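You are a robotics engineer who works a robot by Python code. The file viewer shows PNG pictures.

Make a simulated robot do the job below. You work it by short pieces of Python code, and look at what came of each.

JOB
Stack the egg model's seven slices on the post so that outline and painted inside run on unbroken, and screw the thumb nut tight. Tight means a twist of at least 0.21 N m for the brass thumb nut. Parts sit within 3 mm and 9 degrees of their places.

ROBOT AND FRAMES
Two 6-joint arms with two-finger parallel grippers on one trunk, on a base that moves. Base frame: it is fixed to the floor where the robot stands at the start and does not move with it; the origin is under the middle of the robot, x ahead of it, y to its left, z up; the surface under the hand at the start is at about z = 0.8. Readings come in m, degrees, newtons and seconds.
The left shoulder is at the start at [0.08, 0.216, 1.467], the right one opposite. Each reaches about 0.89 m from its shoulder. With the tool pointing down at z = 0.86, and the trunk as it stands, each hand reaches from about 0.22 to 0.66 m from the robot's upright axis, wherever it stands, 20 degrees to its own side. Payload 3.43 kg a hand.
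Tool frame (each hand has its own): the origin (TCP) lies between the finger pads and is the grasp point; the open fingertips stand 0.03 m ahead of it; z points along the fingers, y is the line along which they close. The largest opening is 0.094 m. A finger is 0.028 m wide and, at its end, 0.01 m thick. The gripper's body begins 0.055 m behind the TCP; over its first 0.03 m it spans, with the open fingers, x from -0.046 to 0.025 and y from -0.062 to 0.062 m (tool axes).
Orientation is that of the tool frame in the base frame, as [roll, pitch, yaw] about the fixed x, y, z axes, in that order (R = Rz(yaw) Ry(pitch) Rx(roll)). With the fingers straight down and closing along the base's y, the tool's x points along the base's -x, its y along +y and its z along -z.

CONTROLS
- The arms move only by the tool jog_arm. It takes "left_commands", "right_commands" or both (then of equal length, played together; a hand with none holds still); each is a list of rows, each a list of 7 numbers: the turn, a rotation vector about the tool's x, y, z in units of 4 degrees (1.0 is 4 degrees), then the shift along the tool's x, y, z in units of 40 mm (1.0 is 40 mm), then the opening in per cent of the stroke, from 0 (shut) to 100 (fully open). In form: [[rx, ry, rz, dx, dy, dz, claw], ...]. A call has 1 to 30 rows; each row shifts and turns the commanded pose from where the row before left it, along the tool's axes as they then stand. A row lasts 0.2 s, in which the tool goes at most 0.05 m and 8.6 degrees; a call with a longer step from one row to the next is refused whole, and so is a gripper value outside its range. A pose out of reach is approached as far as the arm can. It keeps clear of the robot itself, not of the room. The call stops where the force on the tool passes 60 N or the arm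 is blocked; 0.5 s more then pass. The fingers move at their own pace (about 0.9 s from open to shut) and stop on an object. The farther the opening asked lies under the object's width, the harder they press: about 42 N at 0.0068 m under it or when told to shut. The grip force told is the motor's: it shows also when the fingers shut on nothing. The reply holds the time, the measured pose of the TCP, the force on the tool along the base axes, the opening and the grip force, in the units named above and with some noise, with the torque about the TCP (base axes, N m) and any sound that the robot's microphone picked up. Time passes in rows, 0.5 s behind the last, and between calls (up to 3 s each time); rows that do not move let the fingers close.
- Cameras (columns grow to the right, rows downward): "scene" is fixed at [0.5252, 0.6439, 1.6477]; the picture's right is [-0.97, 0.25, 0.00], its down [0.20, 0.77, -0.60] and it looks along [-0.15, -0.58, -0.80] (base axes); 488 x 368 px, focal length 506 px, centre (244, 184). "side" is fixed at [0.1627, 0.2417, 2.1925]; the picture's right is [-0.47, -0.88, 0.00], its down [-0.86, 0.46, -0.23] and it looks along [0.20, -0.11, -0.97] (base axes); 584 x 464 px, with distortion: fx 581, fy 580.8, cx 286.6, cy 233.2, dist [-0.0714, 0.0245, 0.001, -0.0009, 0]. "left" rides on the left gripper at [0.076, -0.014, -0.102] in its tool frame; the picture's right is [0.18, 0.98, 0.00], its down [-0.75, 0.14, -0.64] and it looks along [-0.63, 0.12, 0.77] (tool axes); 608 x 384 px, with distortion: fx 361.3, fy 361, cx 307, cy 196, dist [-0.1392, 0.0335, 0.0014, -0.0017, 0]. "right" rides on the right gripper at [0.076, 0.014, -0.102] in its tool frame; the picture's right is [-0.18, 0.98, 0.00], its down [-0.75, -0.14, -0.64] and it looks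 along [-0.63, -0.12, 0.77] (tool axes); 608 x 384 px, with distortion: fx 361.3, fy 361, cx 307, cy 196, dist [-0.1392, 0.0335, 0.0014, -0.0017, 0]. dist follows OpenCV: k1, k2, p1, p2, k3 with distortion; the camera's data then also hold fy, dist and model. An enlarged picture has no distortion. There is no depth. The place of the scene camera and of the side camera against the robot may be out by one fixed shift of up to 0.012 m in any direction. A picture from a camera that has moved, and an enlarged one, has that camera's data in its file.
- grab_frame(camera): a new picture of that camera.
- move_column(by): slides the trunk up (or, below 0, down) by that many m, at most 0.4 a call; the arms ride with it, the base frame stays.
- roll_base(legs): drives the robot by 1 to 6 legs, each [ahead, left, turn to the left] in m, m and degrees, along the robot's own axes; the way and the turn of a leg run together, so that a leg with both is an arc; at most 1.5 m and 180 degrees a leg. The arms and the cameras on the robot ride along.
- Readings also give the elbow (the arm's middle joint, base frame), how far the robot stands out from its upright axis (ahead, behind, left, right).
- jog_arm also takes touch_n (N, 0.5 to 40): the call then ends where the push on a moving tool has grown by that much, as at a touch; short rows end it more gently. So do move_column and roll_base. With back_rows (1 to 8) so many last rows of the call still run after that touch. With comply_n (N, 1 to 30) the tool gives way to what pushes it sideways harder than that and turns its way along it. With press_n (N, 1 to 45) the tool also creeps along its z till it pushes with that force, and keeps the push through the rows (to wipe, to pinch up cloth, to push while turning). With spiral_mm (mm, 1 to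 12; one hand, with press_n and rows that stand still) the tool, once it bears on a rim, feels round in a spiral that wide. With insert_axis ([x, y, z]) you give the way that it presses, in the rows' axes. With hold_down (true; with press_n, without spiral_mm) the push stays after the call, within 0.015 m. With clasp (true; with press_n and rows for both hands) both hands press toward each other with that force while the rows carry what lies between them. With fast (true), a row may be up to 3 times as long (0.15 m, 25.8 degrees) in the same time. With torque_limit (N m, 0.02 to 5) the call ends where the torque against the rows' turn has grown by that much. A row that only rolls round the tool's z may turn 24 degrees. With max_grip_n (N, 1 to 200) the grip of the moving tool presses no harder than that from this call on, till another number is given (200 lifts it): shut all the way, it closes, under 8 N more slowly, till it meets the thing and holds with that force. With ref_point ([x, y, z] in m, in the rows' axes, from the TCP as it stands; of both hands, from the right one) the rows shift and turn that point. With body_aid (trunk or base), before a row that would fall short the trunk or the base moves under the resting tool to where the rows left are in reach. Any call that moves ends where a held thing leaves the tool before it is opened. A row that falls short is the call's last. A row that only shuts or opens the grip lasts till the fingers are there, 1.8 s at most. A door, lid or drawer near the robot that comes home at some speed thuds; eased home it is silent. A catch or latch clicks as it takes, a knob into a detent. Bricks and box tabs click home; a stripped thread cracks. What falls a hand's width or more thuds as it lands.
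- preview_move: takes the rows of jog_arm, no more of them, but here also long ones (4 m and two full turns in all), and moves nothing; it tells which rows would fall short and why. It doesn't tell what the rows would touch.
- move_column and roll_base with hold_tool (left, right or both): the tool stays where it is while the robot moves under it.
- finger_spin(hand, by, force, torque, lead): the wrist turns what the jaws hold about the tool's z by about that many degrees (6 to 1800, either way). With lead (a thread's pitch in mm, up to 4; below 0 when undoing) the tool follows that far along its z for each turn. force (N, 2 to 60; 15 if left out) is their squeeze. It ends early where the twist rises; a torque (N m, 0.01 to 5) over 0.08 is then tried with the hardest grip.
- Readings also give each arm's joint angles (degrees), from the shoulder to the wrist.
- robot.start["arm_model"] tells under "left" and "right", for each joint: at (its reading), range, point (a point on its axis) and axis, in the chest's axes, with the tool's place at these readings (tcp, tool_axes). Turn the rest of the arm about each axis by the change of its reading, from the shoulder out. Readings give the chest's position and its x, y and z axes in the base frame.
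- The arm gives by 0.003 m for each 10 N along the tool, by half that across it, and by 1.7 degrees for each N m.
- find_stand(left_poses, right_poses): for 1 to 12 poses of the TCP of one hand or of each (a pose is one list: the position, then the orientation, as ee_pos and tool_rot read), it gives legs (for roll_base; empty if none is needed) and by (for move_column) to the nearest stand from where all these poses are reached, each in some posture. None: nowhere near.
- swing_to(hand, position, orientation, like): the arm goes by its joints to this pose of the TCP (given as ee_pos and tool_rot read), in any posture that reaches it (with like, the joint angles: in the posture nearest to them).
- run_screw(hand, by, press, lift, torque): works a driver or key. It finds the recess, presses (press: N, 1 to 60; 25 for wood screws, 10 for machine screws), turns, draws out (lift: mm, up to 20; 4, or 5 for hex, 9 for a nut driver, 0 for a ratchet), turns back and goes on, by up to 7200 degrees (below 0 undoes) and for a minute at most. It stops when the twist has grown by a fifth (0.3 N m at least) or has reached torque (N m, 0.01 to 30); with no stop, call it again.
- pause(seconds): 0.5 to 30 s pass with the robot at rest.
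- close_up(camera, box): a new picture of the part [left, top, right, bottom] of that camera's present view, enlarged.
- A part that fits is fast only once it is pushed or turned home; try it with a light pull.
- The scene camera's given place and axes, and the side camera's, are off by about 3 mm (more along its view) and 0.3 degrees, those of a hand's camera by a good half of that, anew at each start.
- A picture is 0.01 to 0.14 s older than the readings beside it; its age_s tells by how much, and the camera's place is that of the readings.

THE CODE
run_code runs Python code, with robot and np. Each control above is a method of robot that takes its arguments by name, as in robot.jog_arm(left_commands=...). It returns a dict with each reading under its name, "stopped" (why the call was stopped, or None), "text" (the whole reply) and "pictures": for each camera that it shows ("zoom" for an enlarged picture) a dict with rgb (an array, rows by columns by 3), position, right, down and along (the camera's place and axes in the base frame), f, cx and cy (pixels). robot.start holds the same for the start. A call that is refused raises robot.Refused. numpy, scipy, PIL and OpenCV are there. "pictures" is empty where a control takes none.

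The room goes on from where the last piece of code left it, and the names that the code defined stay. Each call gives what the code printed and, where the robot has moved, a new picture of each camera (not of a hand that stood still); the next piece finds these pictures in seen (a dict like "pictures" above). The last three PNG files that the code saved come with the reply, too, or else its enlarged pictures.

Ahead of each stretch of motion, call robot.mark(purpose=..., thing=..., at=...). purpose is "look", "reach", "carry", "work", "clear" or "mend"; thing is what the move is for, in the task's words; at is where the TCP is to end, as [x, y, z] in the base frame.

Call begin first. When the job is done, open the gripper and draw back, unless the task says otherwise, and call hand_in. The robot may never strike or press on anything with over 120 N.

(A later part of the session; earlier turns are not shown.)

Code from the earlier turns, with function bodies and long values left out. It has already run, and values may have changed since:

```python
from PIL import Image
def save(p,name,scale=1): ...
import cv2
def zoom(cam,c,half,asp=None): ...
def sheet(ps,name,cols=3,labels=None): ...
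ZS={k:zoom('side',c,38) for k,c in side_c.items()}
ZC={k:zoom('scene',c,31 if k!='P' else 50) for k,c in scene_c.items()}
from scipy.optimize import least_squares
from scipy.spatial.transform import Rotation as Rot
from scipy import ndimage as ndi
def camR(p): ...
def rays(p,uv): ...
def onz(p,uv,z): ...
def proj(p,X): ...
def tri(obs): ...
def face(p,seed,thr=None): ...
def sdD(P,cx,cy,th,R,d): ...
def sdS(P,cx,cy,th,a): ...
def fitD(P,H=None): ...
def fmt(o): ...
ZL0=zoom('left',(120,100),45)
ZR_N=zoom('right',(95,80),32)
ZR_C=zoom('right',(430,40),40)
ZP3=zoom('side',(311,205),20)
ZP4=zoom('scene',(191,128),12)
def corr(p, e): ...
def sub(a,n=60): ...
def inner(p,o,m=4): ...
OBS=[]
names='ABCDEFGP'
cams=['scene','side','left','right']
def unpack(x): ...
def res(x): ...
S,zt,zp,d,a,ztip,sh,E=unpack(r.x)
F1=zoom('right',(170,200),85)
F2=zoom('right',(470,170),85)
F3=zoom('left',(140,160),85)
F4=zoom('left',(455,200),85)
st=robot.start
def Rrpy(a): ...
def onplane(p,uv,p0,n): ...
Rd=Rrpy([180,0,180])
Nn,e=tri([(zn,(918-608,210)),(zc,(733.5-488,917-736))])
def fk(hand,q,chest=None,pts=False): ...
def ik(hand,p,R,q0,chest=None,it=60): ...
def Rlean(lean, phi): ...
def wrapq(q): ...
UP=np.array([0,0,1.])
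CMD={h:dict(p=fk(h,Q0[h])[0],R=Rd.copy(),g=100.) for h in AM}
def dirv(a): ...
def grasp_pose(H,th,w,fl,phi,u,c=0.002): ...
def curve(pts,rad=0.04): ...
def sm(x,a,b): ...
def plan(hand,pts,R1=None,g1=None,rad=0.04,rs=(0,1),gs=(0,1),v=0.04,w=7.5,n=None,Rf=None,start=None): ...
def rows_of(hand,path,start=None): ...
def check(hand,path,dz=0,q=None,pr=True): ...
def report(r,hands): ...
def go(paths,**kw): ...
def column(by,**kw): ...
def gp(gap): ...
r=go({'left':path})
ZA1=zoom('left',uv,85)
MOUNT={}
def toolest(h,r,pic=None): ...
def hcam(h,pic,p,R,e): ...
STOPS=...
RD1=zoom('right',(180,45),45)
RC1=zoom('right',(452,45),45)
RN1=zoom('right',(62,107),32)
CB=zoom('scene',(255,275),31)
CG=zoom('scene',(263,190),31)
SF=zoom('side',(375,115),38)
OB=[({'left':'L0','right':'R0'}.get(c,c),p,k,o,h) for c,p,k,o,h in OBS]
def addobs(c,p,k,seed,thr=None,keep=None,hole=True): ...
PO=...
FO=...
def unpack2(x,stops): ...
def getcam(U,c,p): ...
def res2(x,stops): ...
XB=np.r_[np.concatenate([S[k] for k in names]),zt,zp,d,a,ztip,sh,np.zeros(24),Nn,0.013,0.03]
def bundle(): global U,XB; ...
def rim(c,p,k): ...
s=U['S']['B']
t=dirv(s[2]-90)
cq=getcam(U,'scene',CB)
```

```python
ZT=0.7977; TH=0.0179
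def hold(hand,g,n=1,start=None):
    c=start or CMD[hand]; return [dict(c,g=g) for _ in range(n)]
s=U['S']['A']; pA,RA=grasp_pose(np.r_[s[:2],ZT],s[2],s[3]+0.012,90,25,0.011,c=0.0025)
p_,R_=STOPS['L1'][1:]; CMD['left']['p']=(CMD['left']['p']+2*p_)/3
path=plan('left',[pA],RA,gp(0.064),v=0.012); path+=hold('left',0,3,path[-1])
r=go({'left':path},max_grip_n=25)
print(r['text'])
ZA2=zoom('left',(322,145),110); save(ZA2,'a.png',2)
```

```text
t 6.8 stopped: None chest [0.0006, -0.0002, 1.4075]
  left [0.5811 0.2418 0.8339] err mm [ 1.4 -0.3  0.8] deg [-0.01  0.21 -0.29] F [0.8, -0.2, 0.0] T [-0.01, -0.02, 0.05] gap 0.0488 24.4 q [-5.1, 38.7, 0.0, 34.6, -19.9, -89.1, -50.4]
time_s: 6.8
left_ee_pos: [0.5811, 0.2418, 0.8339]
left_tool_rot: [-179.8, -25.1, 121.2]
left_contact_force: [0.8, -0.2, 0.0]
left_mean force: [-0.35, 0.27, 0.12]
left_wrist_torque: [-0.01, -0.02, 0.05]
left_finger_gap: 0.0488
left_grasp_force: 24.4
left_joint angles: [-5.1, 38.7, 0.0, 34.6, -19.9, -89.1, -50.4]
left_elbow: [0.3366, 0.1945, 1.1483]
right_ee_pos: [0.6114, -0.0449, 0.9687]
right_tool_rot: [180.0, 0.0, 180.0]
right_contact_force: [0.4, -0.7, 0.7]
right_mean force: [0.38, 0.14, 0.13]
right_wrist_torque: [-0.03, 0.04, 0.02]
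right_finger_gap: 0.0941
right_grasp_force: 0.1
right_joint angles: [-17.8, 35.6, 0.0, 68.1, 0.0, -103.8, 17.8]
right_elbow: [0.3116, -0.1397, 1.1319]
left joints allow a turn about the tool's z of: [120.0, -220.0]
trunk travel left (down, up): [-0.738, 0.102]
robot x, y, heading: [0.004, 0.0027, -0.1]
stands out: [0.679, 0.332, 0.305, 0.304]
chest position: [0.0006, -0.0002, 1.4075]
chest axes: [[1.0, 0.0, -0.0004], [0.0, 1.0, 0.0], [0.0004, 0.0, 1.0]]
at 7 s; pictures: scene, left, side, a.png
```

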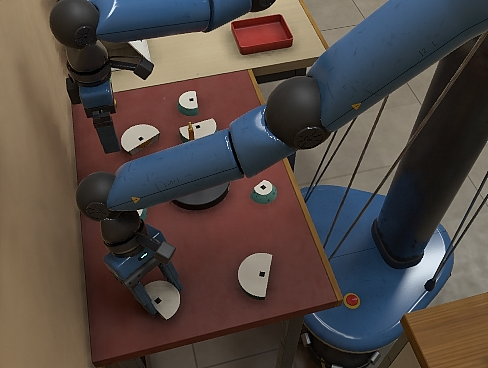

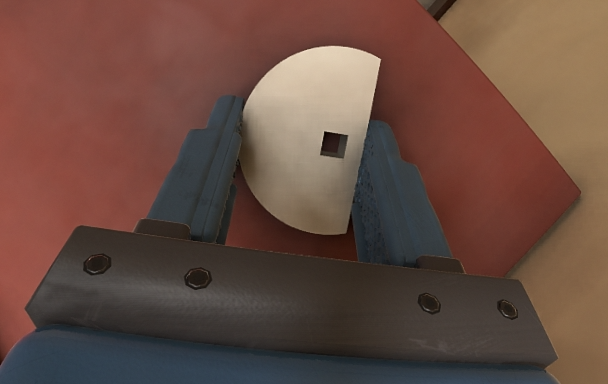

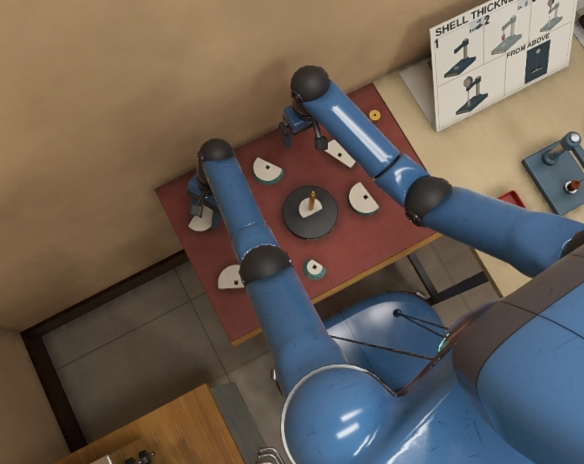

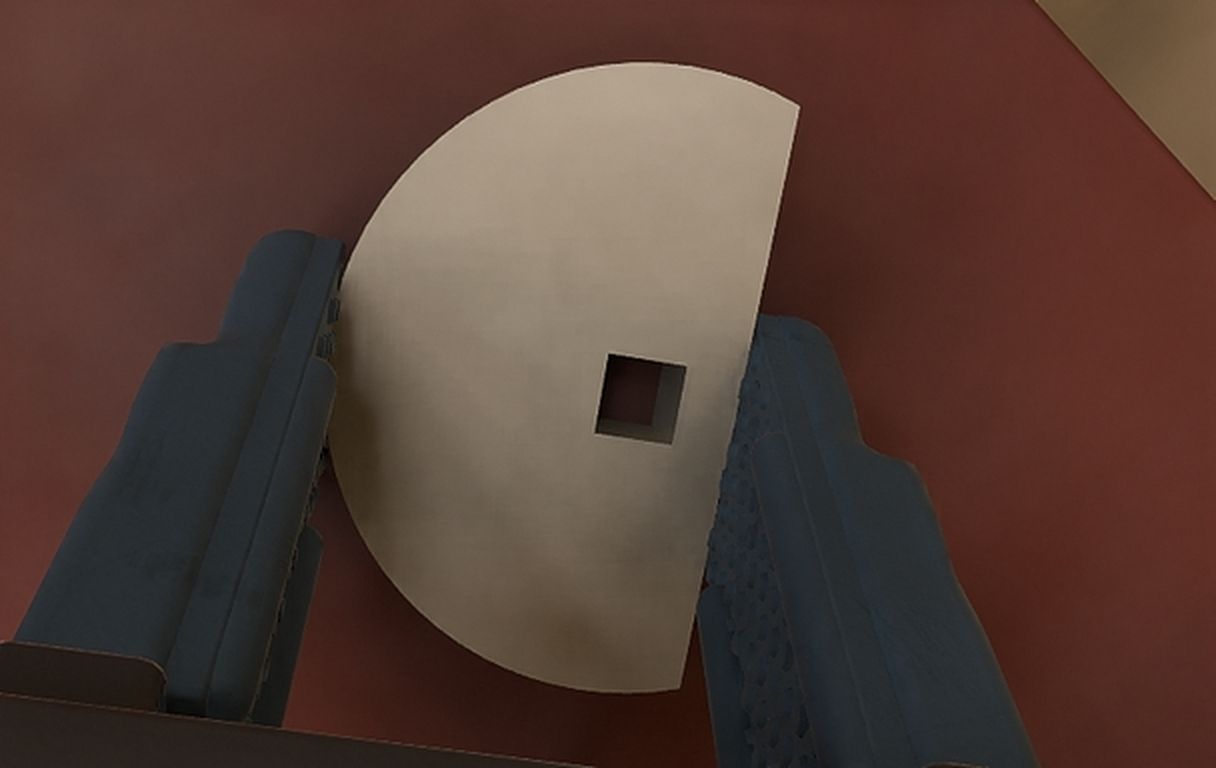

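```python
def slice_pts(Rr,d,a):
    # points on the top face's edges (slice frame: x to the flat) and their normals out of the material
    t0=np.arccos(d/Rr); P=[];N=[]
    for t in np.linspace(t0+0.08,2*np.pi-t0-0.08,70): P.append([Rr*np.cos(t),Rr*np.sin(t),0]); N.append([np.cos(t),np.sin(t),0])
    for y in np.linspace(-1,1,30)*(Rr*np.sin(t0)-0.002): P.append([d,y,0]); N.append([1,0,0])
    for n in ([1,0],[0,1],[-1,0],[0,-1]):
        for y in np.linspace(-.35,.35,7)*a: P.append([n[0]*a/2-n[1]*y,n[1]*a/2+n[0]*y,0]); N.append([-n[0],-n[1],0])
    return np.array(P),np.array(N,float)
def edges(g,uv,nn,rng):
    ts=np.arange(-rng,rng+.01,0.25); X=uv[:,None,:]+nn[:,None,:]*ts[None,:,None]-0.5
    v=ndi.map_coordinates(g,[X[...,1],X[...,0]],order=1,mode='nearest'); dv=-ndi.gaussian_filter1d(v,3,axis=1,order=1)*4
    i=dv.argmax(1); return ts[i],dv[np.arange(len(i)),i]
def fitpose(q,P,N,p0,R0,g,free=(0,1,2,3,4,5),rngs=(14,6,3),draw=None,gmin=6,tiltsd=3):
    p=np.array(p0,float); R=R0.copy(); H,W=g.shape; free=list(free)
    for rng in rngs:
        uv=proj(q,p+P@R.T); T_=np.cross(N,[0,0,1.]); tt=proj(q,p+(P+T_*1e-4)@R.T)-uv; nn=np.c_[tt[:,1],-tt[:,0]]; nn/=np.linalg.norm(nn,axis=1)[:,None]
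        nn*=np.sign(((proj(q,p+(P+N*1e-4)@R.T)-uv)*nn).sum(1))[:,None]
        t,sg=edges(g,uv,nn,rng); ok=(sg>gmin)&(abs(t)<rng)&(uv[:,0]>3)&(uv[:,0]<W-3)&(uv[:,1]>3)&(uv[:,1]<H-3); tg=uv+nn*t[:,None]
        def ap(x):
            e=np.zeros(6); e[free]=x; return p+e[:3]*1e-3,R@Rot.from_rotvec(np.radians(e[3:])).as_matrix()
        def f(x):
            p1,R1=ap(x); return np.r_[((proj(q,p1+P[ok]@R1.T)-tg[ok])*nn[ok]).sum(1),np.degrees(Rot.from_matrix(R0.T@R1).as_rotvec())/tiltsd]
        rr=least_squares(f,np.zeros(len(free)),loss='cauchy',f_scale=max(0.5,rng/5)); p,R=ap(rr.x)
    if draw:
        im=cv2.resize(np.asarray(q['rgb']).astype(np.uint8),None,fx=2,fy=2,interpolation=cv2.INTER_CUBIC)
        for u_,o_ in zip(proj(q,p+P@R.T),ok): cv2.circle(im,(int(u_[0]*2),int(u_[1]*2)),1,(0,255,0) if o_ else (255,0,255),-1)
        Image.fromarray(im).save(draw)
    return p,R,float(np.median(abs(rr.fun))),int(ok.sum())
def gray(pic): 
    im=np.asarray(pic['rgb']).astype(float); return np.minimum(im[...,0],im[...,1])
def Rz(a): return Rot.from_euler('z',a,degrees=True).as_matrix()
def inhand(hand,k,p0,R0,draw='a.png',half=110):
    full=hcam(hand,st['pictures'][hand],np.zeros(3),np.eye(3),U['E'][hand]); c=proj(full,p0-R0[:,0]*0.008)[0]
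    pic=zoom(hand,c,half); q=hcam(hand,pic,np.zeros(3),np.eye(3),U['E'][hand])
    P,N=slice_pts(U['S'][k][3],U['d'],U['a']); p,R,e,n=fitpose(q,P,N,p0,R0,gray(pic),draw=draw)
    print('in hand',k,p,'moved mm (slice axes)',np.round(R0.T@(p-p0)*1e3,2),'deg',np.round(np.degrees(Rot.from_matrix(R0.T@R).as_rotvec()),2),'res',round(e,2),n)
    return p,R
s=U['S']['A']; hp0=RA.T@(np.r_[s[:2],U['zt']]-pA); hR0=RA.T@Rz(s[2])
hp,hR=inhand('left','A',hp0,hR0)
def tool_for(hp,hR,top,th=180):
    R=Rz(th)@hR.T; return np.array(top)-R@hp,R
POST=U['S']['P'][:2].copy()
pe,Re=tool_for(hp0,hR0,np.r_[POST,U['zp']+TH])
robot.mark(purpose='carry',thing='first (lowest) egg slice',at=[float(x) for x in pe])
column(0.06)
hp,hR=inhand('left','A',hp0,hR0)
s=U['S']['D']; pD,RD=grasp_pose(np.r_[s[:2],ZT],s[2],s[3]+0.012,-90,25,0.011,c=0.0025)
pathR=plan('right',[pD+UP*0.045],RD,gp(0.078),gs=(0.2,0.8)); qs=check('right',pathR)
print('wrist x',np.round([fk('right',q,pts=True)[2][5][0] for q in qs],3))
def hand_pts(hand,s):
    g=s['g']/100*0.047; sy=0.014*(1 if hand=='right' else -1)
    L=[([0,g+.006,z],.016) for z in(.016,-.01,-.04)]+[([0,-g-.006,z],.016) for z in(.016,-.01,-.04)]
    L+=[([0,y,-.08],.033) for y in(-.035,0,.035)]+[([-.03,0,-.085],.028),([0,0,-.125],.04),([0,0,-.205],.05),([.083,sy*1.1,-.112],.022),([.055,sy*.7,-.12],.01)]
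    return np.array([s['p']+s['R']@np.array(a) for a,b in L]),np.array([b for a,b in L])
print('max x',max((hand_pts('right',s)[0][:,0]+hand_pts('right',s)[1]).max() for s in pathR))
```

```text
in hand A [0.0034 0.0127 0.0219] moved mm (slice axes) [-0.23  0.87 -0.75] deg [-0.09  0.07  0.22] res 0.04 120
t 8.1 stopped: None chest [-0.0005, 0.0007, 1.4666]
  left [0.581  0.2416 0.8926] err mm [ 1.3 -0.5 -0.5] deg [-0.01  0.21 -0.29] F [0.4, -0.6, -0.7] T [-0.04, 0.02, 0.01] gap 0.0488 23.7 q [-5.1, 38.4, 0.0, 35.0, -19.9, -89.2, -50.5]
  right [ 0.6123 -0.0449  1.0253] err mm [ 0.7 -0.2 -2.1] deg [ 0.   0.1 -0. ] F [-0.4, 0.6, 1.1] T [0.02, 0.01, 0.0] gap 0.0941 0.1 q [-17.8, 35.6, 0.0, 68.0, 0.0, -103.6, 17.8]
in hand A [0.0034 0.0127 0.0219] moved mm (slice axes) [-0.24  0.86 -0.75] deg [-0.02  0.01  0.24] res 0.03 115
right 23 margins [12, 12, 13, 14, 15, 17, 18, 20, 21, 23, 25, 27, 29, 32, 34, 36, 39, 41, 37, 30, 23, 18, 15] q [ -5.   9.   0.  79.  10. -64. 157.]
wrist x [0.612 0.611 0.609 0.606 0.602 0.598 0.593 0.587 0.581 0.574 0.567 0.56  0.552 0.544 0.536 0.528 0.52  0.512 0.504 0.497 0.49  0.486 0.484]
max x 0.6689403183644
at 8 s; pictures: scene, right, left, side, a.png
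```

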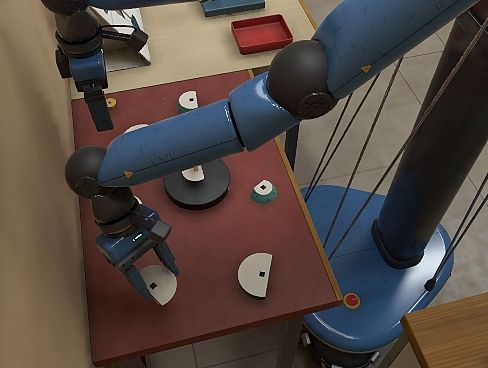

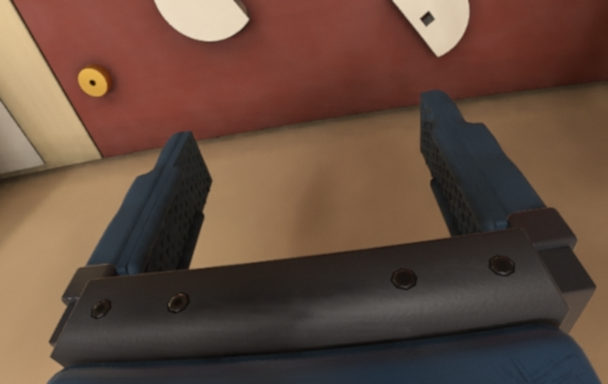

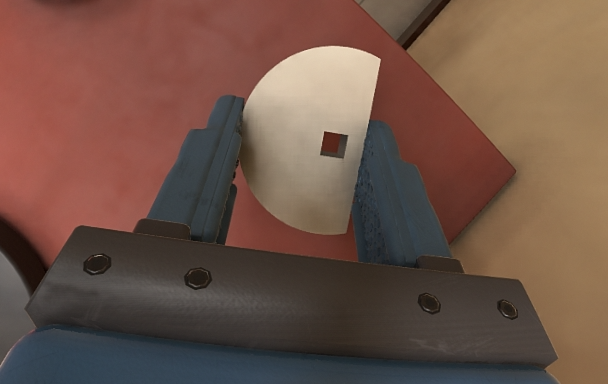

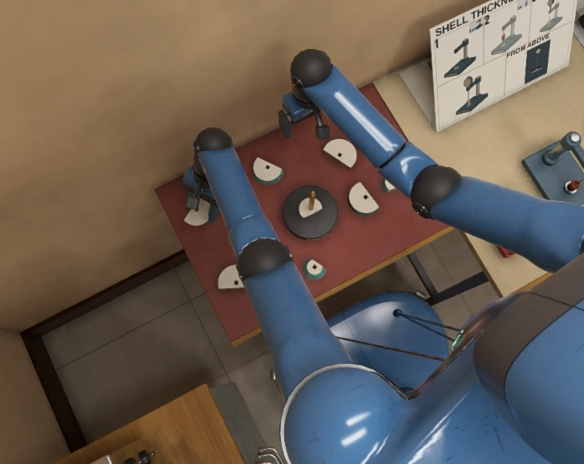

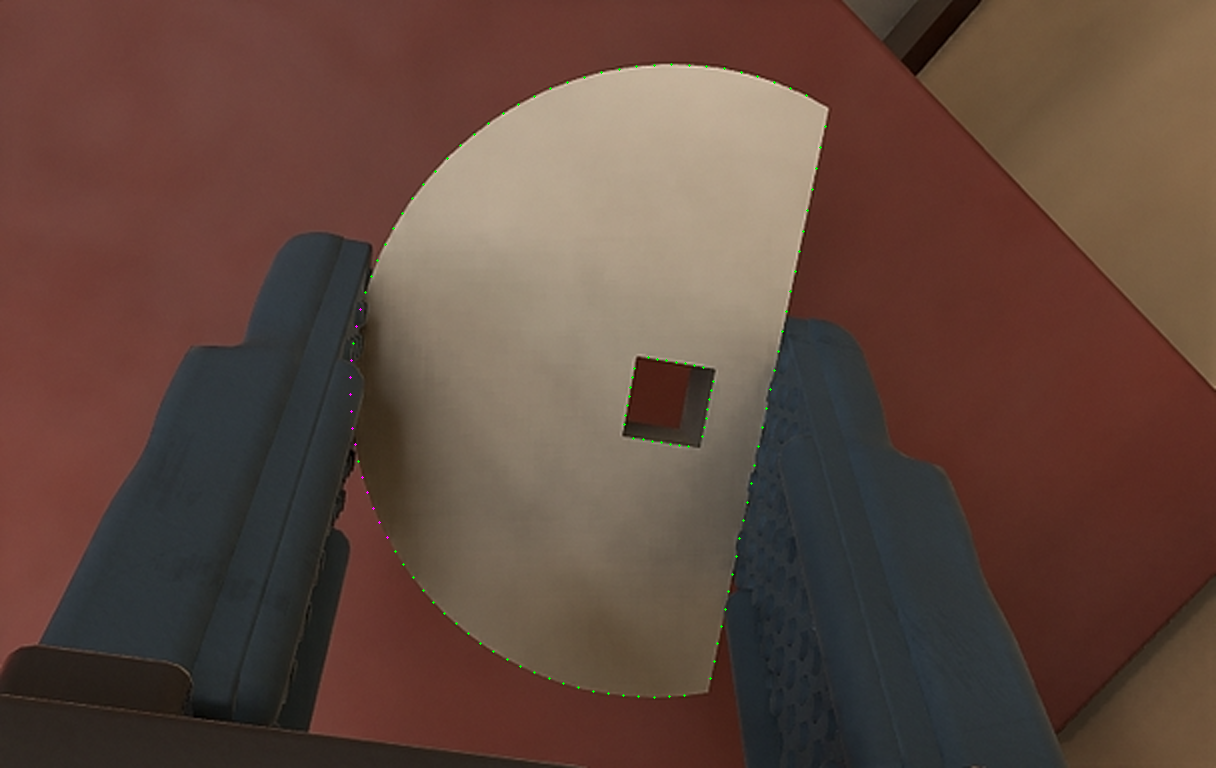

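```python
def clearance(pl,pr):
    m=9
    for a_ in pl:
        A_,ra=hand_pts('left',a_)
        for b_ in pr:
            B_,rb=hand_pts('right',b_); m=min(m,(np.linalg.norm(A_[:,None]-B_[None],axis=2)-ra[:,None]-rb[None]).min())
    return round(m,4)
def env(hand,path):
    mp=9;mx=0
    for s in path:
        A_,ra=hand_pts(hand,s); dz=np.maximum(0,A_[:,2]-U['ztip'])
        mp=min(mp,(np.sqrt(((A_[:,:2]-POST)**2).sum(1)+dz**2)-ra-0.005).min()); mx=max(mx,(A_[:,0]+ra).max())
    print(hand,'post clearance',round(mp,4),'max x',round(mx,3))
def slice_clear(path,hp,hR,Rr):
    out=[]
    for s in path:
        t=s['p']+s['R']@hp; out.append((round((np.linalg.norm(t[:2]-POST)-Rr)*1e3),round((t[2]-TH-U['ztip'])*1e3)))
    print('slice rim-to-post, height over tip (mm)',out)
def top_pose(hp,hR,over): return tool_for(hp,hR,np.r_[POST,U['ztip']+over+TH])
pt,Rt=top_pose(hp,hR,0.005)
pathL=plan('left',[np.array([0.50,0.20,0.93]),pt+[0,0.07,0.022],pt+UP*0.018,pt],Rt,rad=[0.08,0.05,0.015],rs=(0.02,0.8))
check('left',pathL); env('left',pathL); slice_clear(pathL,hp,hR,0.038); env('right',pathR)
ins=[dict(p=pt-UP*z,R=Rt,g=gp(0.07)) for z in np.linspace(0,0.14,10)]
print('hands',clearance(pathL+ins,pathR[-1:]),clearance([CMD['left']],pathR))
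print(robot.preview_move(left_commands=rows_of('left',pathL))['text'],robot.preview_move(right_commands=rows_of('right',pathR))['text'])
```

```text
left 24 margins [23, 19, 15, 11, 8, 5, 3, 0, -2, -3, -4, -5, -6, -6, -5, -5, -4, -3, -1, 1, 3, 5, 8, 10] q [ -14.   11.    0.  101.   25. -105.  112.]
left post clearance 0.0072 max x 0.669
slice rim-to-post, height over tip (mm) [(223, -120), (214, -115), (203, -109), (193, -103), (183, -96), (174, -90), (165, -84), (156, -77), (147, -70), (138, -63), (129, -56), (120, -49), (111, -42), (102, -34), (93, -26), (83, -18), (73, -10), (63, -1), (51, 7), (37, 15), (20, 22), (-12, 25), (-36, 18), (-38, 5)]
right post clearance 0.1064 max x 0.669
hands 0.0863 0.0969
left hand would fall short: row 9, 10, 11, 12, 13, 14, 15, 16, 17, 18, 19, 20, 21, 22, 23 (row 9: joint 5 at its end (1 is at the shoulder); short by 0.009 m and 6.0 degrees; another posture of the arm reaches the last pose; with body_aid the robot looks for a place from which the rows are in reach) every row is in reach
at 8 s; pictures: scene, side
```

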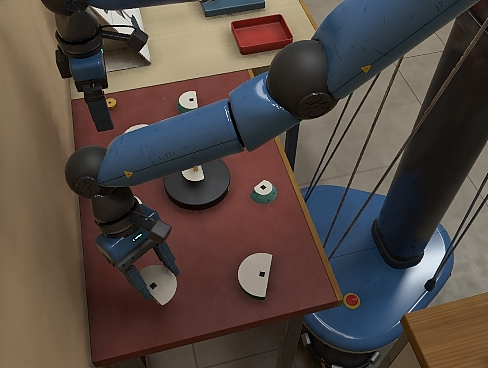

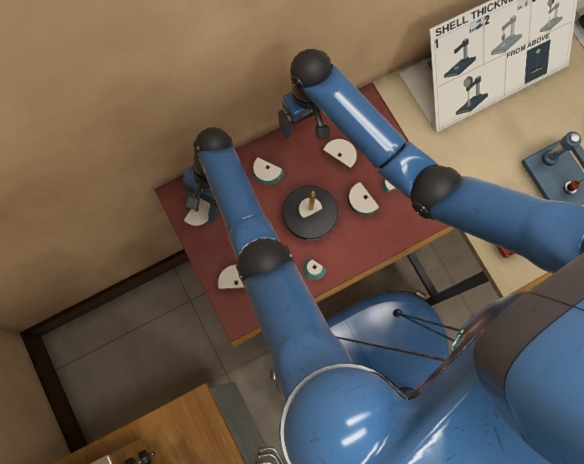

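```python
def Rdip(R0,R1,dip):
    rv=Rot.from_matrix(R0.T@R1).as_rotvec()
    ax=Rot.from_matrix(Rlean(0,25).T@Rlean(0,24)).as_rotvec()
    return lambda t:R0@Rot.from_rotvec(rv*t).as_matrix()@Rot.from_rotvec(ax*dip*np.sin(np.pi*t)).as_matrix()
pathL=plan('left',[np.array([0.515,0.18,0.91]),pt+[0,0.07,0.02],pt+UP*0.016,pt],Rt,rad=[0.08,0.05,0.015],rs=(0.02,0.8),Rf=Rdip(CMD['left']['R'],Rt,10),v=0.03)
check('left',pathL); env('left',pathL); slice_clear(pathL,hp,hR,0.038)
tx=robot.preview_move(left_commands=rows_of('left',pathL))['text']; print(tx)
def L3(p): return [round(float(x),4) for x in p]
if tx.startswith('every'):
    robot.mark(purpose='reach',thing='second egg slice',at=L3(pathR[-1]['p']))
    rR=go({'right':pathR})
    robot.mark(purpose='carry',thing='first (lowest) egg slice',at=L3(pe))
    r=go({'left':pathL})
    hp,hR=inhand('left','A',hp,hR,draw=None)
    full=hcam('left',st['pictures']['left'],np.zeros(3),np.eye(3),U['E']['left'])
    ZH=zoom('left',proj(full,hp)[0],32); save(ZH,'a.png',2)
    print(toolest('left',r,ZH)[2],CMD['left']['p'])
```

```text
left 25 margins [24, 21, 18, 15, 12, 10, 9, 7, 6, 5, 4, 2, 2, 1, 0, -1, -1, -1, -1, 0, 2, 4, 6, 9, 10] q [ -14.   11.    0.  101.   25. -105.  112.]
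left post clearance 0.0072 max x 0.67
slice rim-to-post, height over tip (mm) [(223, -122), (212, -120), (198, -116), (185, -112), (174, -108), (164, -103), (154, -98), (145, -92), (136, -86), (127, -79), (119, -72), (111, -65), (103, -57), (95, -49), (88, -40), (80, -32), (72, -22), (63, -13), (54, -3), (43, 6), (29, 15), (9, 22), (-20, 22), (-36, 14), (-38, 5)]
left hand would fall short: row 16 (row 16: joint 5 at its end (1 is at the shoulder); short by 0.007 m and 4.0 degrees; another posture of the arm reaches the last pose; with body_aid the robot looks for a place from which the rows are in reach)
at 8 s; pictures: scene, side
```

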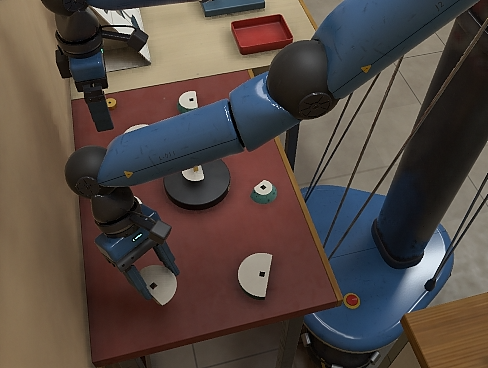

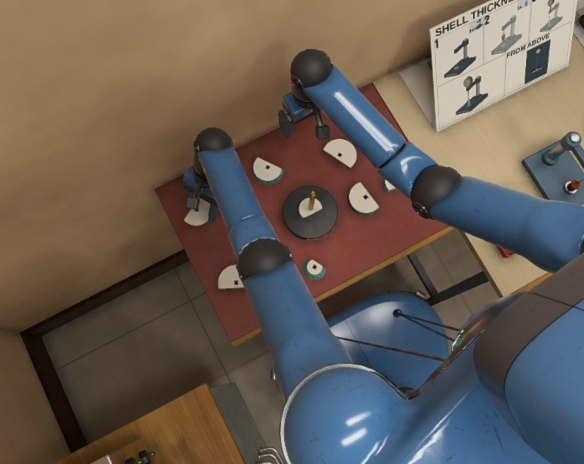

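```python
pathL=plan('left',[np.array([0.50,0.15,0.905]),pt+[0,0.065,0.02],pt+UP*0.016,pt],Rt,rad=[0.08,0.05,0.015],rs=(0.01,0.6),Rf=Rdip(CMD['left']['R'],Rt,6),v=0.028)
check('left',pathL); env('left',pathL); slice_clear(pathL,hp,hR,0.038)
tx=robot.preview_move(left_commands=rows_of('left',pathL))['text']; print(tx)
mx=max((hand_pts('left',s)[0][:,0]+hand_pts('left',s)[1]).max() for s in pathL)
if tx.startswith('every') and mx<0.695:
    robot.mark(purpose='reach',thing='second egg slice',at=L3(pathR[-1]['p']))
    rR=go({'right':pathR})
    robot.mark(purpose='carry',thing='first (lowest) egg slice',at=L3(pe))
    r=go({'left':pathL})
    hp,hR=inhand('left','A',hp,hR,draw=None)
    full=hcam('left',st['pictures']['left'],np.zeros(3),np.eye(3),U['E']['left'])
    ZH=zoom('left',proj(full,hp)[0],32); save(ZH,'a.png',2)
    print(toolest('left',r,ZH)[2],CMD['left']['p'])
```

```text
left 27 margins [25, 23, 21, 18, 17, 15, 14, 12, 11, 10, 9, 9, 8, 8, 8, 7, 8, 8, 9, 10, 10, 8, 6, 5, 6, 9, 10] q [ -14.   11.    0.  101.   25. -105.  112.]
left post clearance 0.0072 max x 0.672
slice rim-to-post, height over tip (mm) [(224, -123), (215, -122), (203, -121), (193, -120), (183, -119), (173, -118), (164, -117), (155, -115), (146, -112), (138, -110), (129, -106), (121, -103), (113, -98), (105, -93), (97, -88), (89, -82), (82, -75), (74, -67), (67, -59), (60, -49), (53, -37), (44, -15), (29, 8), (6, 22), (-21, 22), (-37, 14), (-38, 5)]
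every row is in reach
t 13.1 stopped: None chest [-0.001, 0.0008, 1.4666]
  right [ 0.5617 -0.1384  0.877 ] err mm [ 0.6 -0.4 -1.1] deg [0.12 0.17 0.1 ] F [0.0, -0.2, 0.1] T [0.01, -0.01, 0.0] gap 0.0769 0.0 q [-5.4, 8.6, 0.0, 79.2, 9.8, -64.7, 156.6]
t 18.9 stopped: None chest [-0.001, 0.0009, 1.4666]
  left [0.4816 0.0263 1.0223] err mm [ 0.2 -2.6  0.7] deg [ 0.02  0.17 -0.15] F [0.5, 0.5, 0.0] T [-0.01, 0.01, 0.03] gap 0.0488 23.7 q [-14.3, 11.4, 0.0, 101.7, 25.2, -105.3, 112.4]
in hand A [0.0033 0.0127 0.0219] moved mm (slice axes) [ 0.   -0.06 -0.07] deg [-0.03  0.03 -0.03] res 0.07 117
[[0.4816 0.0263 1.0223]
 [0.4794 0.0275 1.0237]
 [0.4825 0.0277 1.022 ]] [0.4814 0.0289 1.0216]
at 19 s; pictures: scene, right, left, side, a.png
```

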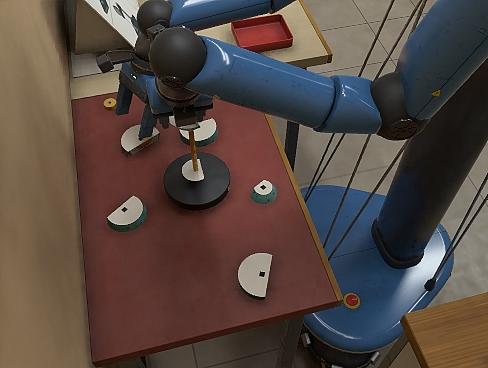

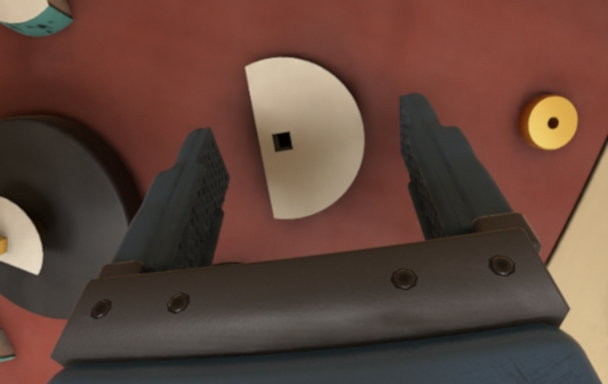

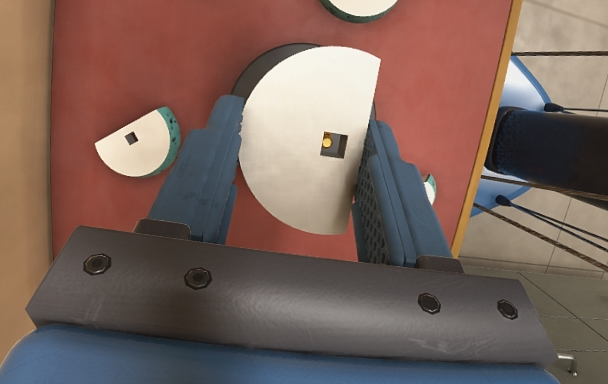

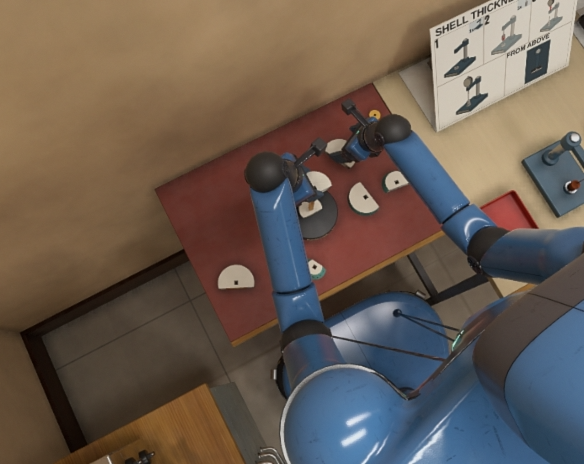

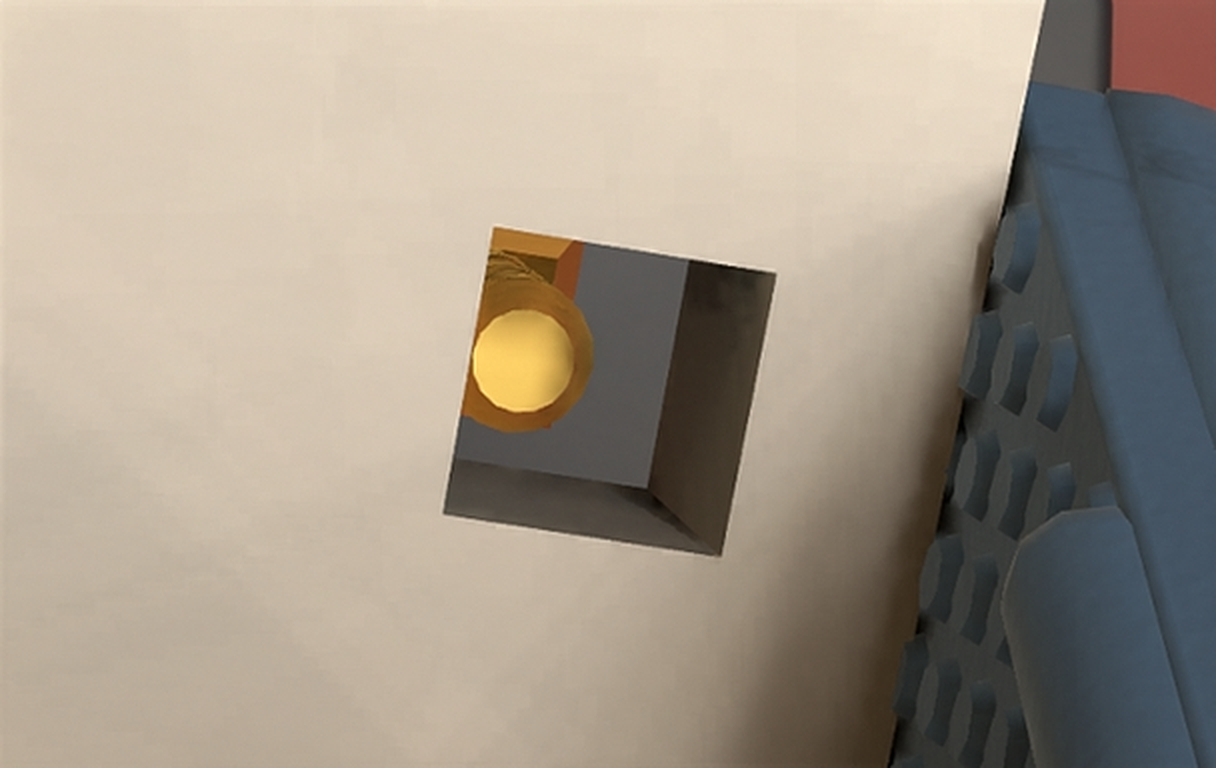

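```python
def tipoff(hand,r,pic,uv,hp,hR):
    tp,tR,_=toolest(hand,r,pic); q=hcam(hand,pic,tp,tR,U['E'][hand])
    tip=onz(q,[uv],U['ztip'])[0]; hb=tp+tR@(hp-hR[:,2]*TH)
    print('tip',tip,'hole bottom',hb,'off mm',np.round((tip-hb)*1e3,2),'slice rot',np.round(np.degrees(Rot.from_matrix(tR@hR@Rz(180).T).as_rotvec()),2))
    return tip-hb
off=tipoff('left',r,ZH,(523.5/2,360.5/2),hp,hR)
q=hcam('left',ZH,np.zeros(3),np.eye(3),U['E']['left']); a2=U['a']/2
print(proj(q,hp+np.array([[a2,a2,0],[a2,-a2,0],[-a2,-a2,0],[-a2,a2,0],[a2,-a2,-TH]])@hR.T)*2)
STOPS['L2']=('left',)+toolest('left',r,ZH)[:2]
LC=zoom('left',(137,142),48); RDz=zoom('right',(300,138),90); RNz=zoom('right',(550,122),34)
STOPS['R2']=('right',)+toolest('right',r,RDz)[:2]; print(toolest('right',r,RDz)[2],CMD['right']['p'])
SFz=zoom('side',(395,182),38)
sheet([LC,RDz,RNz,SFz],'a.png',2)
```

```text
tip [0.4678 0.0166 0.9803] hole bottom [0.4683 0.015  0.9863] off mm [-0.54  1.64 -5.95] slice rot [ 0.05  0.03 -0.11]
[[778.5639 272.9155]
 [722.8334 558.3947]
 [442.4763 514.3407]
 [493.8847 225.7622]
 [639.8653 481.6207]]
[[ 0.5618 -0.1382  0.8772]
 [ 0.5606 -0.1376  0.8789]
 [ 0.5617 -0.1381  0.879 ]] [ 0.5611 -0.138   0.8781]
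at 19 s; pictures: a.png
```

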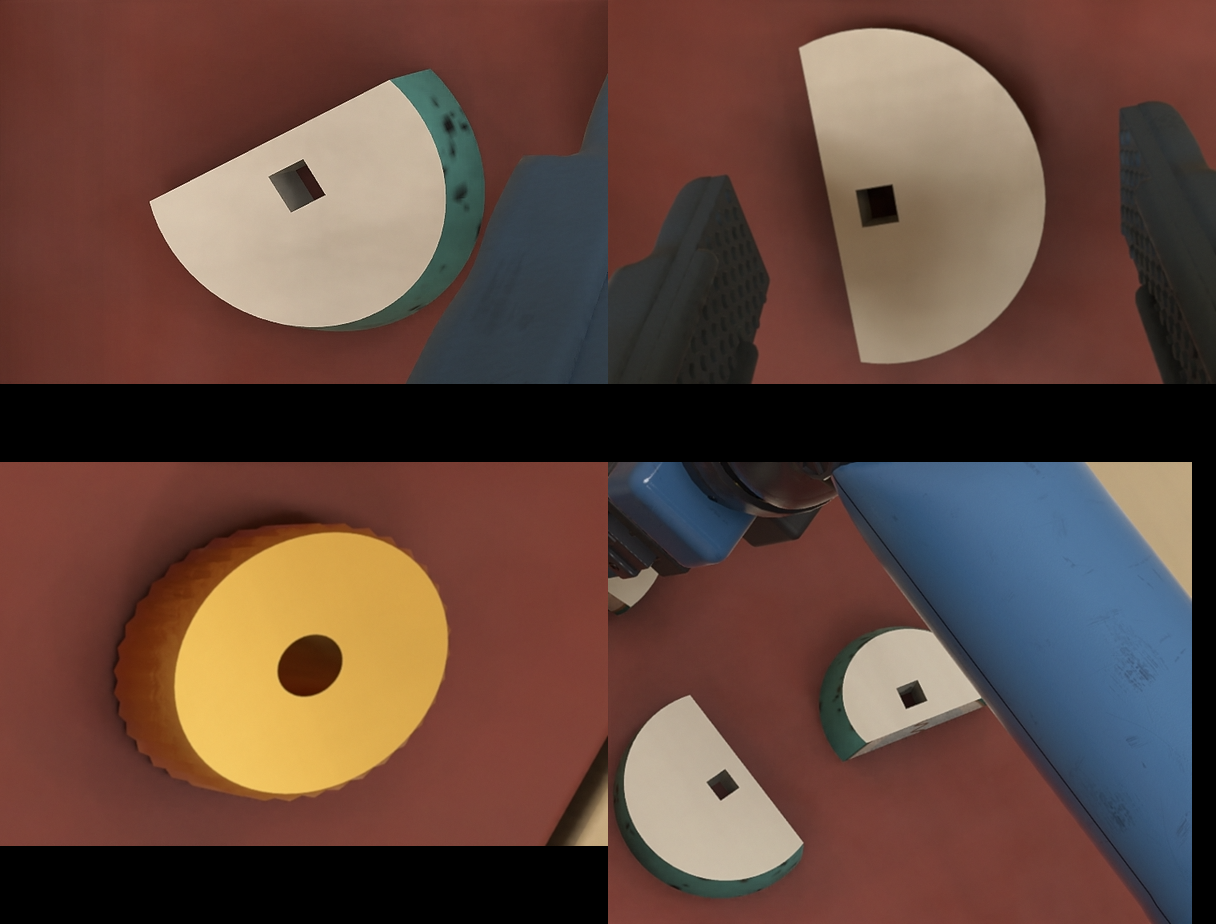

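```python
def tipuv(pic):
    im=np.asarray(pic['rgb']).astype(float); m=((im[...,0]-im[...,2])>90)&(im[...,1]>0.72*im[...,1][(im[...,0]-im[...,2])>90].max())
    lab,n=ndi.label(m); k=np.argmax(np.bincount(lab.ravel())[1:])+1; yy,xx=np.nonzero(lab==k)
    return np.array([xx.mean()+.5,yy.mean()+.5]),2*np.sqrt(len(xx)/np.pi),(xx.min(),xx.max()+1,yy.min(),yy.max()+1)
ZH2=zoom('left',proj(full,hp)[0],32); print(tipuv(ZH),tipuv(ZH2),ZH['position'],ZH2['position'],ZH2['age_s'])
addobs('L2',LC,'C',(330,260),thr=140,keep=lambda o:(o[:,0]<300)|(o[:,1]<150)&(o[:,0]<385))
addobs('R2',RDz,'D',(330,100),thr=68)
PO+=[('R2',RNz,'nut',(310,665.5-462),1.0),('L2',ZH,'tip',tuple(tipuv(ZH)[0]),1.0)]
bundle()
```

```text
(array([257.1749, 182.6869]), np.float64(43.130070424914365), (np.int64(237), np.int64(277), np.int64(159), np.int64(206))) (array([256.7977, 183.0304]), np.float64(42.430657740076576), (np.int64(237), np.int64(277), np.int64(159), np.int64(206))) [0.4965 0.0018 1.1465] [0.4965 0.0018 1.1465] 0.03
A [ 0.5845  0.2586 31.5358  0.0379]
B [  0.3985   0.2552 154.7659   0.0427]
C [  0.6194   0.0554 -55.0505   0.0353]
D [  0.5638  -0.1187 116.3261   0.0424]
E [  0.4379  -0.1218 -82.783    0.0403]
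F [  0.4356  -0.2081 174.001    0.0282]
G [  0.344    0.0723 -61.0123   0.0183]
P [  0.4682   0.0171 179.8969   0.0276]
{'zt': 0.816, 'zp': 0.8452, 'd': 0.012, 'a': 0.0098, 'ztip': 0.9806, 'sh': [0.005, -0.0039, -0.0086], 'nut': [0.6184, -0.2534, 0.8097], 'wx': 0.0134, 'fz': 0.0297} cost 137.4 sd post [0.0002 0.0002] 0.0006467371301575989 0.0006254306402762816
scene [-0.0001 -0.0021 -0.0025] [ 0.598   0.0562 -0.0744]
side [0.001  0.0014 0.0009] [ 0.0446  0.067  -0.03  ]
left [0.0005 0.002  0.0012] [ 0.0119 -0.0038  0.1552]
right [ 0.0011 -0.0004  0.001 ] [-0.2817 -0.1912  0.054 ]
L0 [-0.14 -0.28 -0.16]; R0 [-0.5  -0.01  0.01]; L1 [0.33 0.28 0.52]; R1 [-0.14  0.06 -0.41]; L2 [0.04 0.24 0.11]; R2 [ 0.39 -0.27 -0.05]; finger res [-0.5  1.2 -0.2  2.6 -0.7  1.4 -0.3 -0.4  1.9  0.5  0.4  1.9 -1.5 -1.5 -1.  -1.3  2.1  0.9 -1.5 -1.3 -1.  -0.4]
at 19 s; pictures: 082_zoom.png
```

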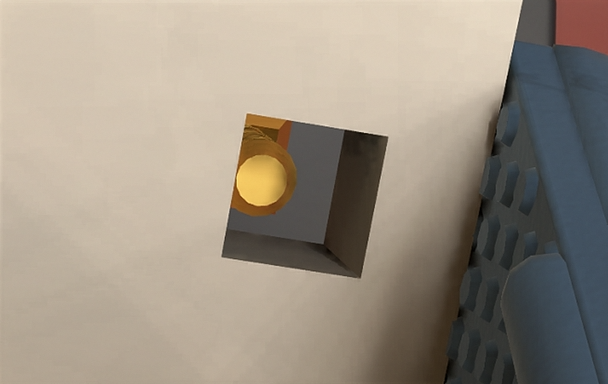

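```python
def circfit(g,c,rad,rngs=(8,4,2),sign=1):
    c=np.array(c,float); t=np.linspace(0,2*np.pi,60,endpoint=False); nn=np.c_[np.cos(t),np.sin(t)]
    for rng in rngs:
        s,sg=edges(g*sign,c+nn*rad,nn,rng); P=c+nn*(rad+s)[:,None]; P=P[sg>0.3*np.median(sg)]
        f=least_squares(lambda x:np.linalg.norm(P-x[:2],axis=1)-x[2],np.r_[c,rad],loss='cauchy',f_scale=0.7); c=f.x[:2]; rad=f.x[2]
    return c,rad
def tipc(pic,rad=25): return circfit(np.asarray(pic['rgb']).astype(float)[...,1],tipuv(pic)[0],rad,(10,5,2))
print(tipc(ZH)); PO[-1]=('L2',ZH,'tip',tuple(tipc(ZH)[0]),1.0); bundle()
POST=U['S']['P'][:2].copy(); ZT=U['zt']-TH
hp,hR=inhand('left','A',hp,hR,draw=None)
off=tipoff('left',r,ZH,tipc(ZH)[0],hp,hR)
def sync(hand,r,pic=None):
    p,R,_=toolest(hand,r,pic); CMD[hand]=dict(CMD[hand],p=p,R=R)
sync('left',r,ZH); c=CMD['left']
p1=c['p']+[off[0],off[1],0]
path=[dict(c,p=c['p']+np.r_[off[:2]*f_,-z]) for f_,z in ((.7,.0015),(1,.004),(1,.008),(1,.012),(1,.016),(1,.019),(1,.022),(1,.026),(1,.031),(1,.036),(1,.041),(1,.045))]
path+=hold('left',0,2,path[-1])
r=go({'left':path},touch_n=6); print(r.get('left_mean force'))
hp2,hR2=inhand('left','A',hp,hR,draw=None)
ZH=zoom('left',proj(full,hp)[0],32); save(ZH,'a.png',2)
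```

```text
(array([261.7054, 180.4677]), np.float64(25.415717750421116))
A [ 0.5844  0.2586 31.5317  0.0379]
B [  0.3983   0.2552 154.7734   0.0427]
C [  0.6193   0.0554 -55.0476   0.0353]
D [  0.5637  -0.1188 116.3347   0.0424]
E [  0.4378  -0.1219 -82.7774   0.0403]
F [  0.4355  -0.2082 174.0085   0.0283]
G [  0.3438   0.0722 -61.0056   0.0183]
P [  0.4681   0.017  179.8988   0.0276]
{'zt': 0.8161, 'zp': 0.8453, 'd': 0.012, 'a': 0.0098, 'ztip': 0.9808, 'sh': [0.0048, -0.004, -0.0082], 'nut': [0.6183, -0.2535, 0.8098], 'wx': 0.0134, 'fz': 0.0297} cost 138.0 sd post [0.0002 0.0002] 0.0006466281672055202 0.0006252509449862931
scene [-0.     -0.002  -0.0025] [ 0.6012  0.0598 -0.068 ]
side [0.0009 0.0013 0.001 ] [ 0.0442  0.0759 -0.0233]
left [0.0004 0.0019 0.0011] [-0.0141 -0.035   0.1375]
right [ 0.0011 -0.0004  0.0009] [-0.2896 -0.1897  0.0614]
L0 [-0.16 -0.33 -0.07]; R0 [-0.52 -0.04  0.02]; L1 [0.24 0.33 0.53]; R1 [-0.16  0.03 -0.4 ]; L2 [0.19 0.36 0.  ]; R2 [ 0.38 -0.34 -0.05]; finger res [-0.4  1.1 -0.1  2.6 -0.7  1.5 -0.4 -0.4  2.1  0.6  0.5  2.  -1.3 -1.5 -0.8 -1.4  2.3  0.9 -1.3 -1.3 -0.8 -0.4]
in hand A [0.0035 0.0126 0.0215] moved mm (slice axes) [-0.11  0.01  0.41] deg [0.04 0.   0.02] res 0.15 117
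tip [0.4679 0.0167 0.9808] hole bottom [0.4685 0.015  0.9867] off mm [-0.54  1.67 -5.95] slice rot [ 0.02  0.03 -0.09]
t 21.8 stopped: None chest [-0.0007, 0.0, 1.4654]
  left [0.4822 0.0289 0.9782] err mm [1.6 0.1 0.6] deg [-0.   0.2 -0.1] F [-2.7, -0.5, 0.1] T [-0.02, 0.06, -0.01] gap 0.0488 24.4 q [-13.9, 9.9, 0.0, 95.5, 24.6, -98.5, 108.8]
[-2.51, -0.49, -0.2]
in hand A [0.0035 0.0126 0.0214] moved mm (slice axes) [-0.   -0.04  0.12] deg [ 0.23 -0.21  0.09] res 0.06 107
at 22 s; pictures: scene, left, side, a.png
```

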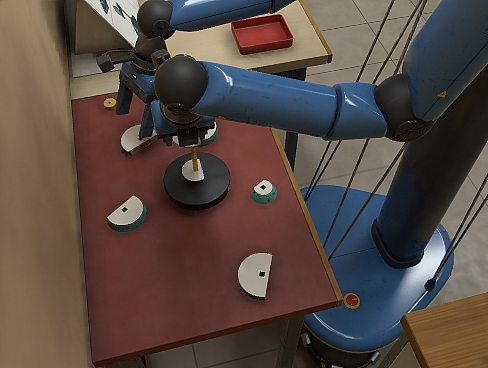

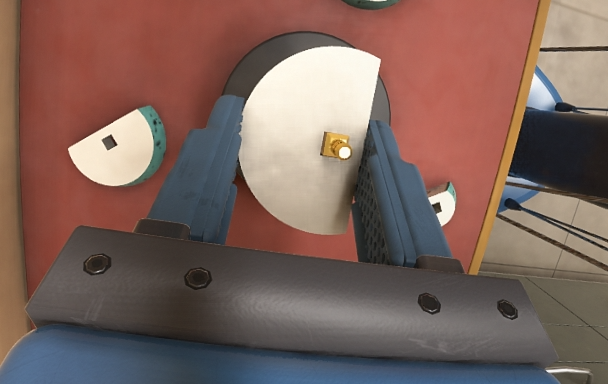

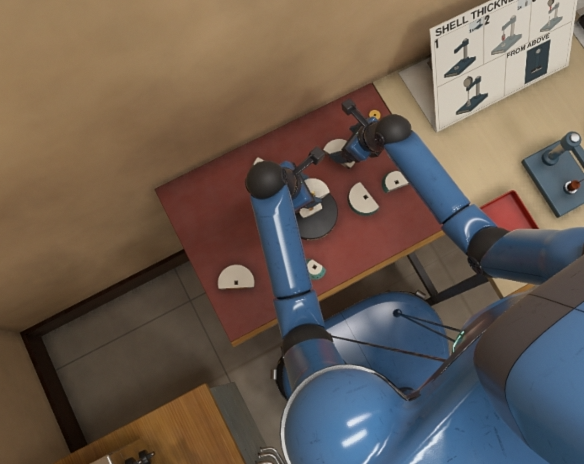

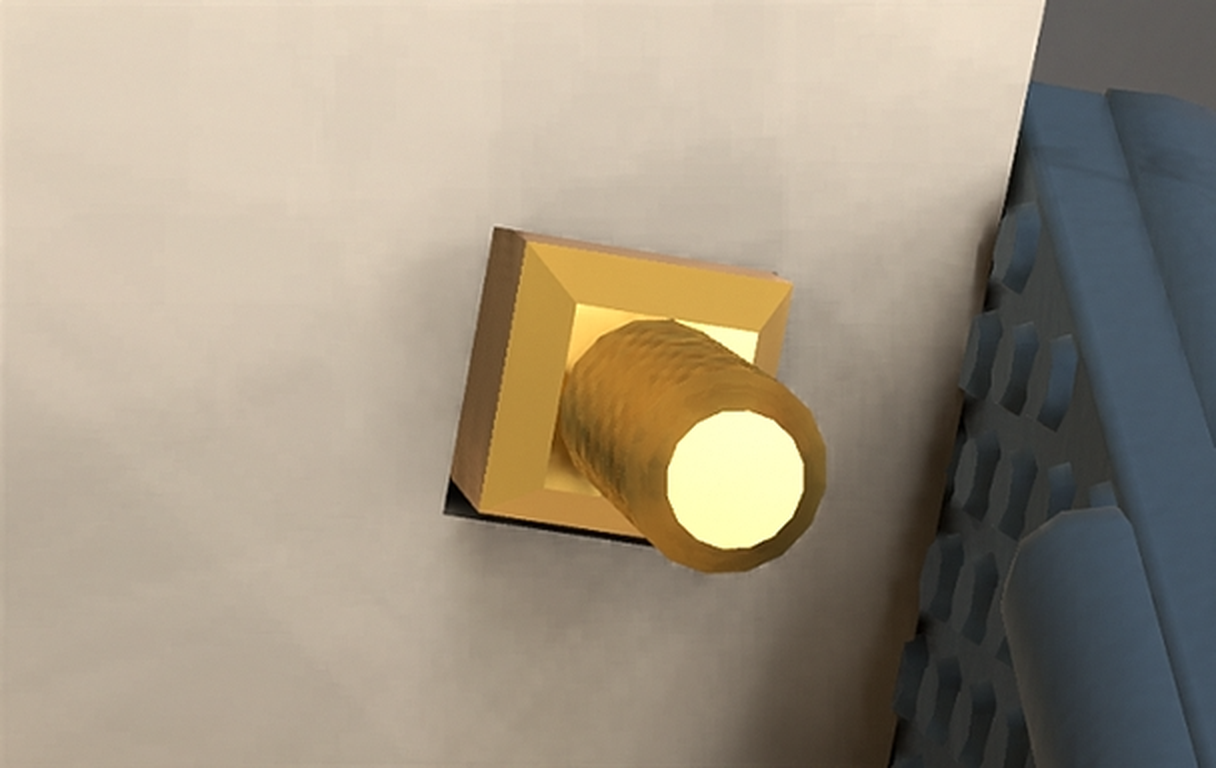

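```python
sync('left',r,ZH); c=CMD['left']
zb=(c['p']+c['R']@(hp-hR[:,2]*TH))[2]; D_=zb-U['zp']+0.001; print(D_)
zs=list(np.arange(0.005,D_-0.005,0.005)); zs+=list(np.linspace(zs[-1],D_,4)[1:])
path=[dict(c,p=c['p']+np.r_[np.array([-0.0008,-0.0004])*min(1,z/0.01),-z]) for z in zs]; path+=hold('left',0,2,path[-1]); print(len(path))
r=go({'left':path},touch_n=5); print(r.get('left_mean force'))
hp2,hR2=inhand('left','A',hp,hR,draw='a.png')
sync('left',r,robot.grab_frame(camera='left')['pictures']['left']); c=CMD['left']; print('bottom',c['p']+c['R']@(hp2-hR2[:,2]*TH))
save(zoom('scene',(194,160),45),'b.png',2)
```

```text
0.09765371218149677
23
t 26.6 stopped: None chest [0.0006, -0.0003, 1.4655]
  left [0.4803 0.0287 0.8807] err mm [-0.6 -0.   0.5] deg [ 0.   -0.04  0.06] F [0.8, -0.2, -0.5] T [0.01, -0.01, 0.0] gap 0.0486 23.8 q [-14.1, 9.7, 0.0, 78.2, 24.4, -82.5, 101.7]
[0.03, -0.16, -0.36]
in hand A [0.0035 0.0126 0.0215] moved mm (slice axes) [-0.02  0.    0.05] deg [-0.07 -0.27 -0.03] res 0.12 95
bottom [0.4678 0.0167 0.8443]
at 27 s; pictures: scene, left, side, a.png, b.png
```

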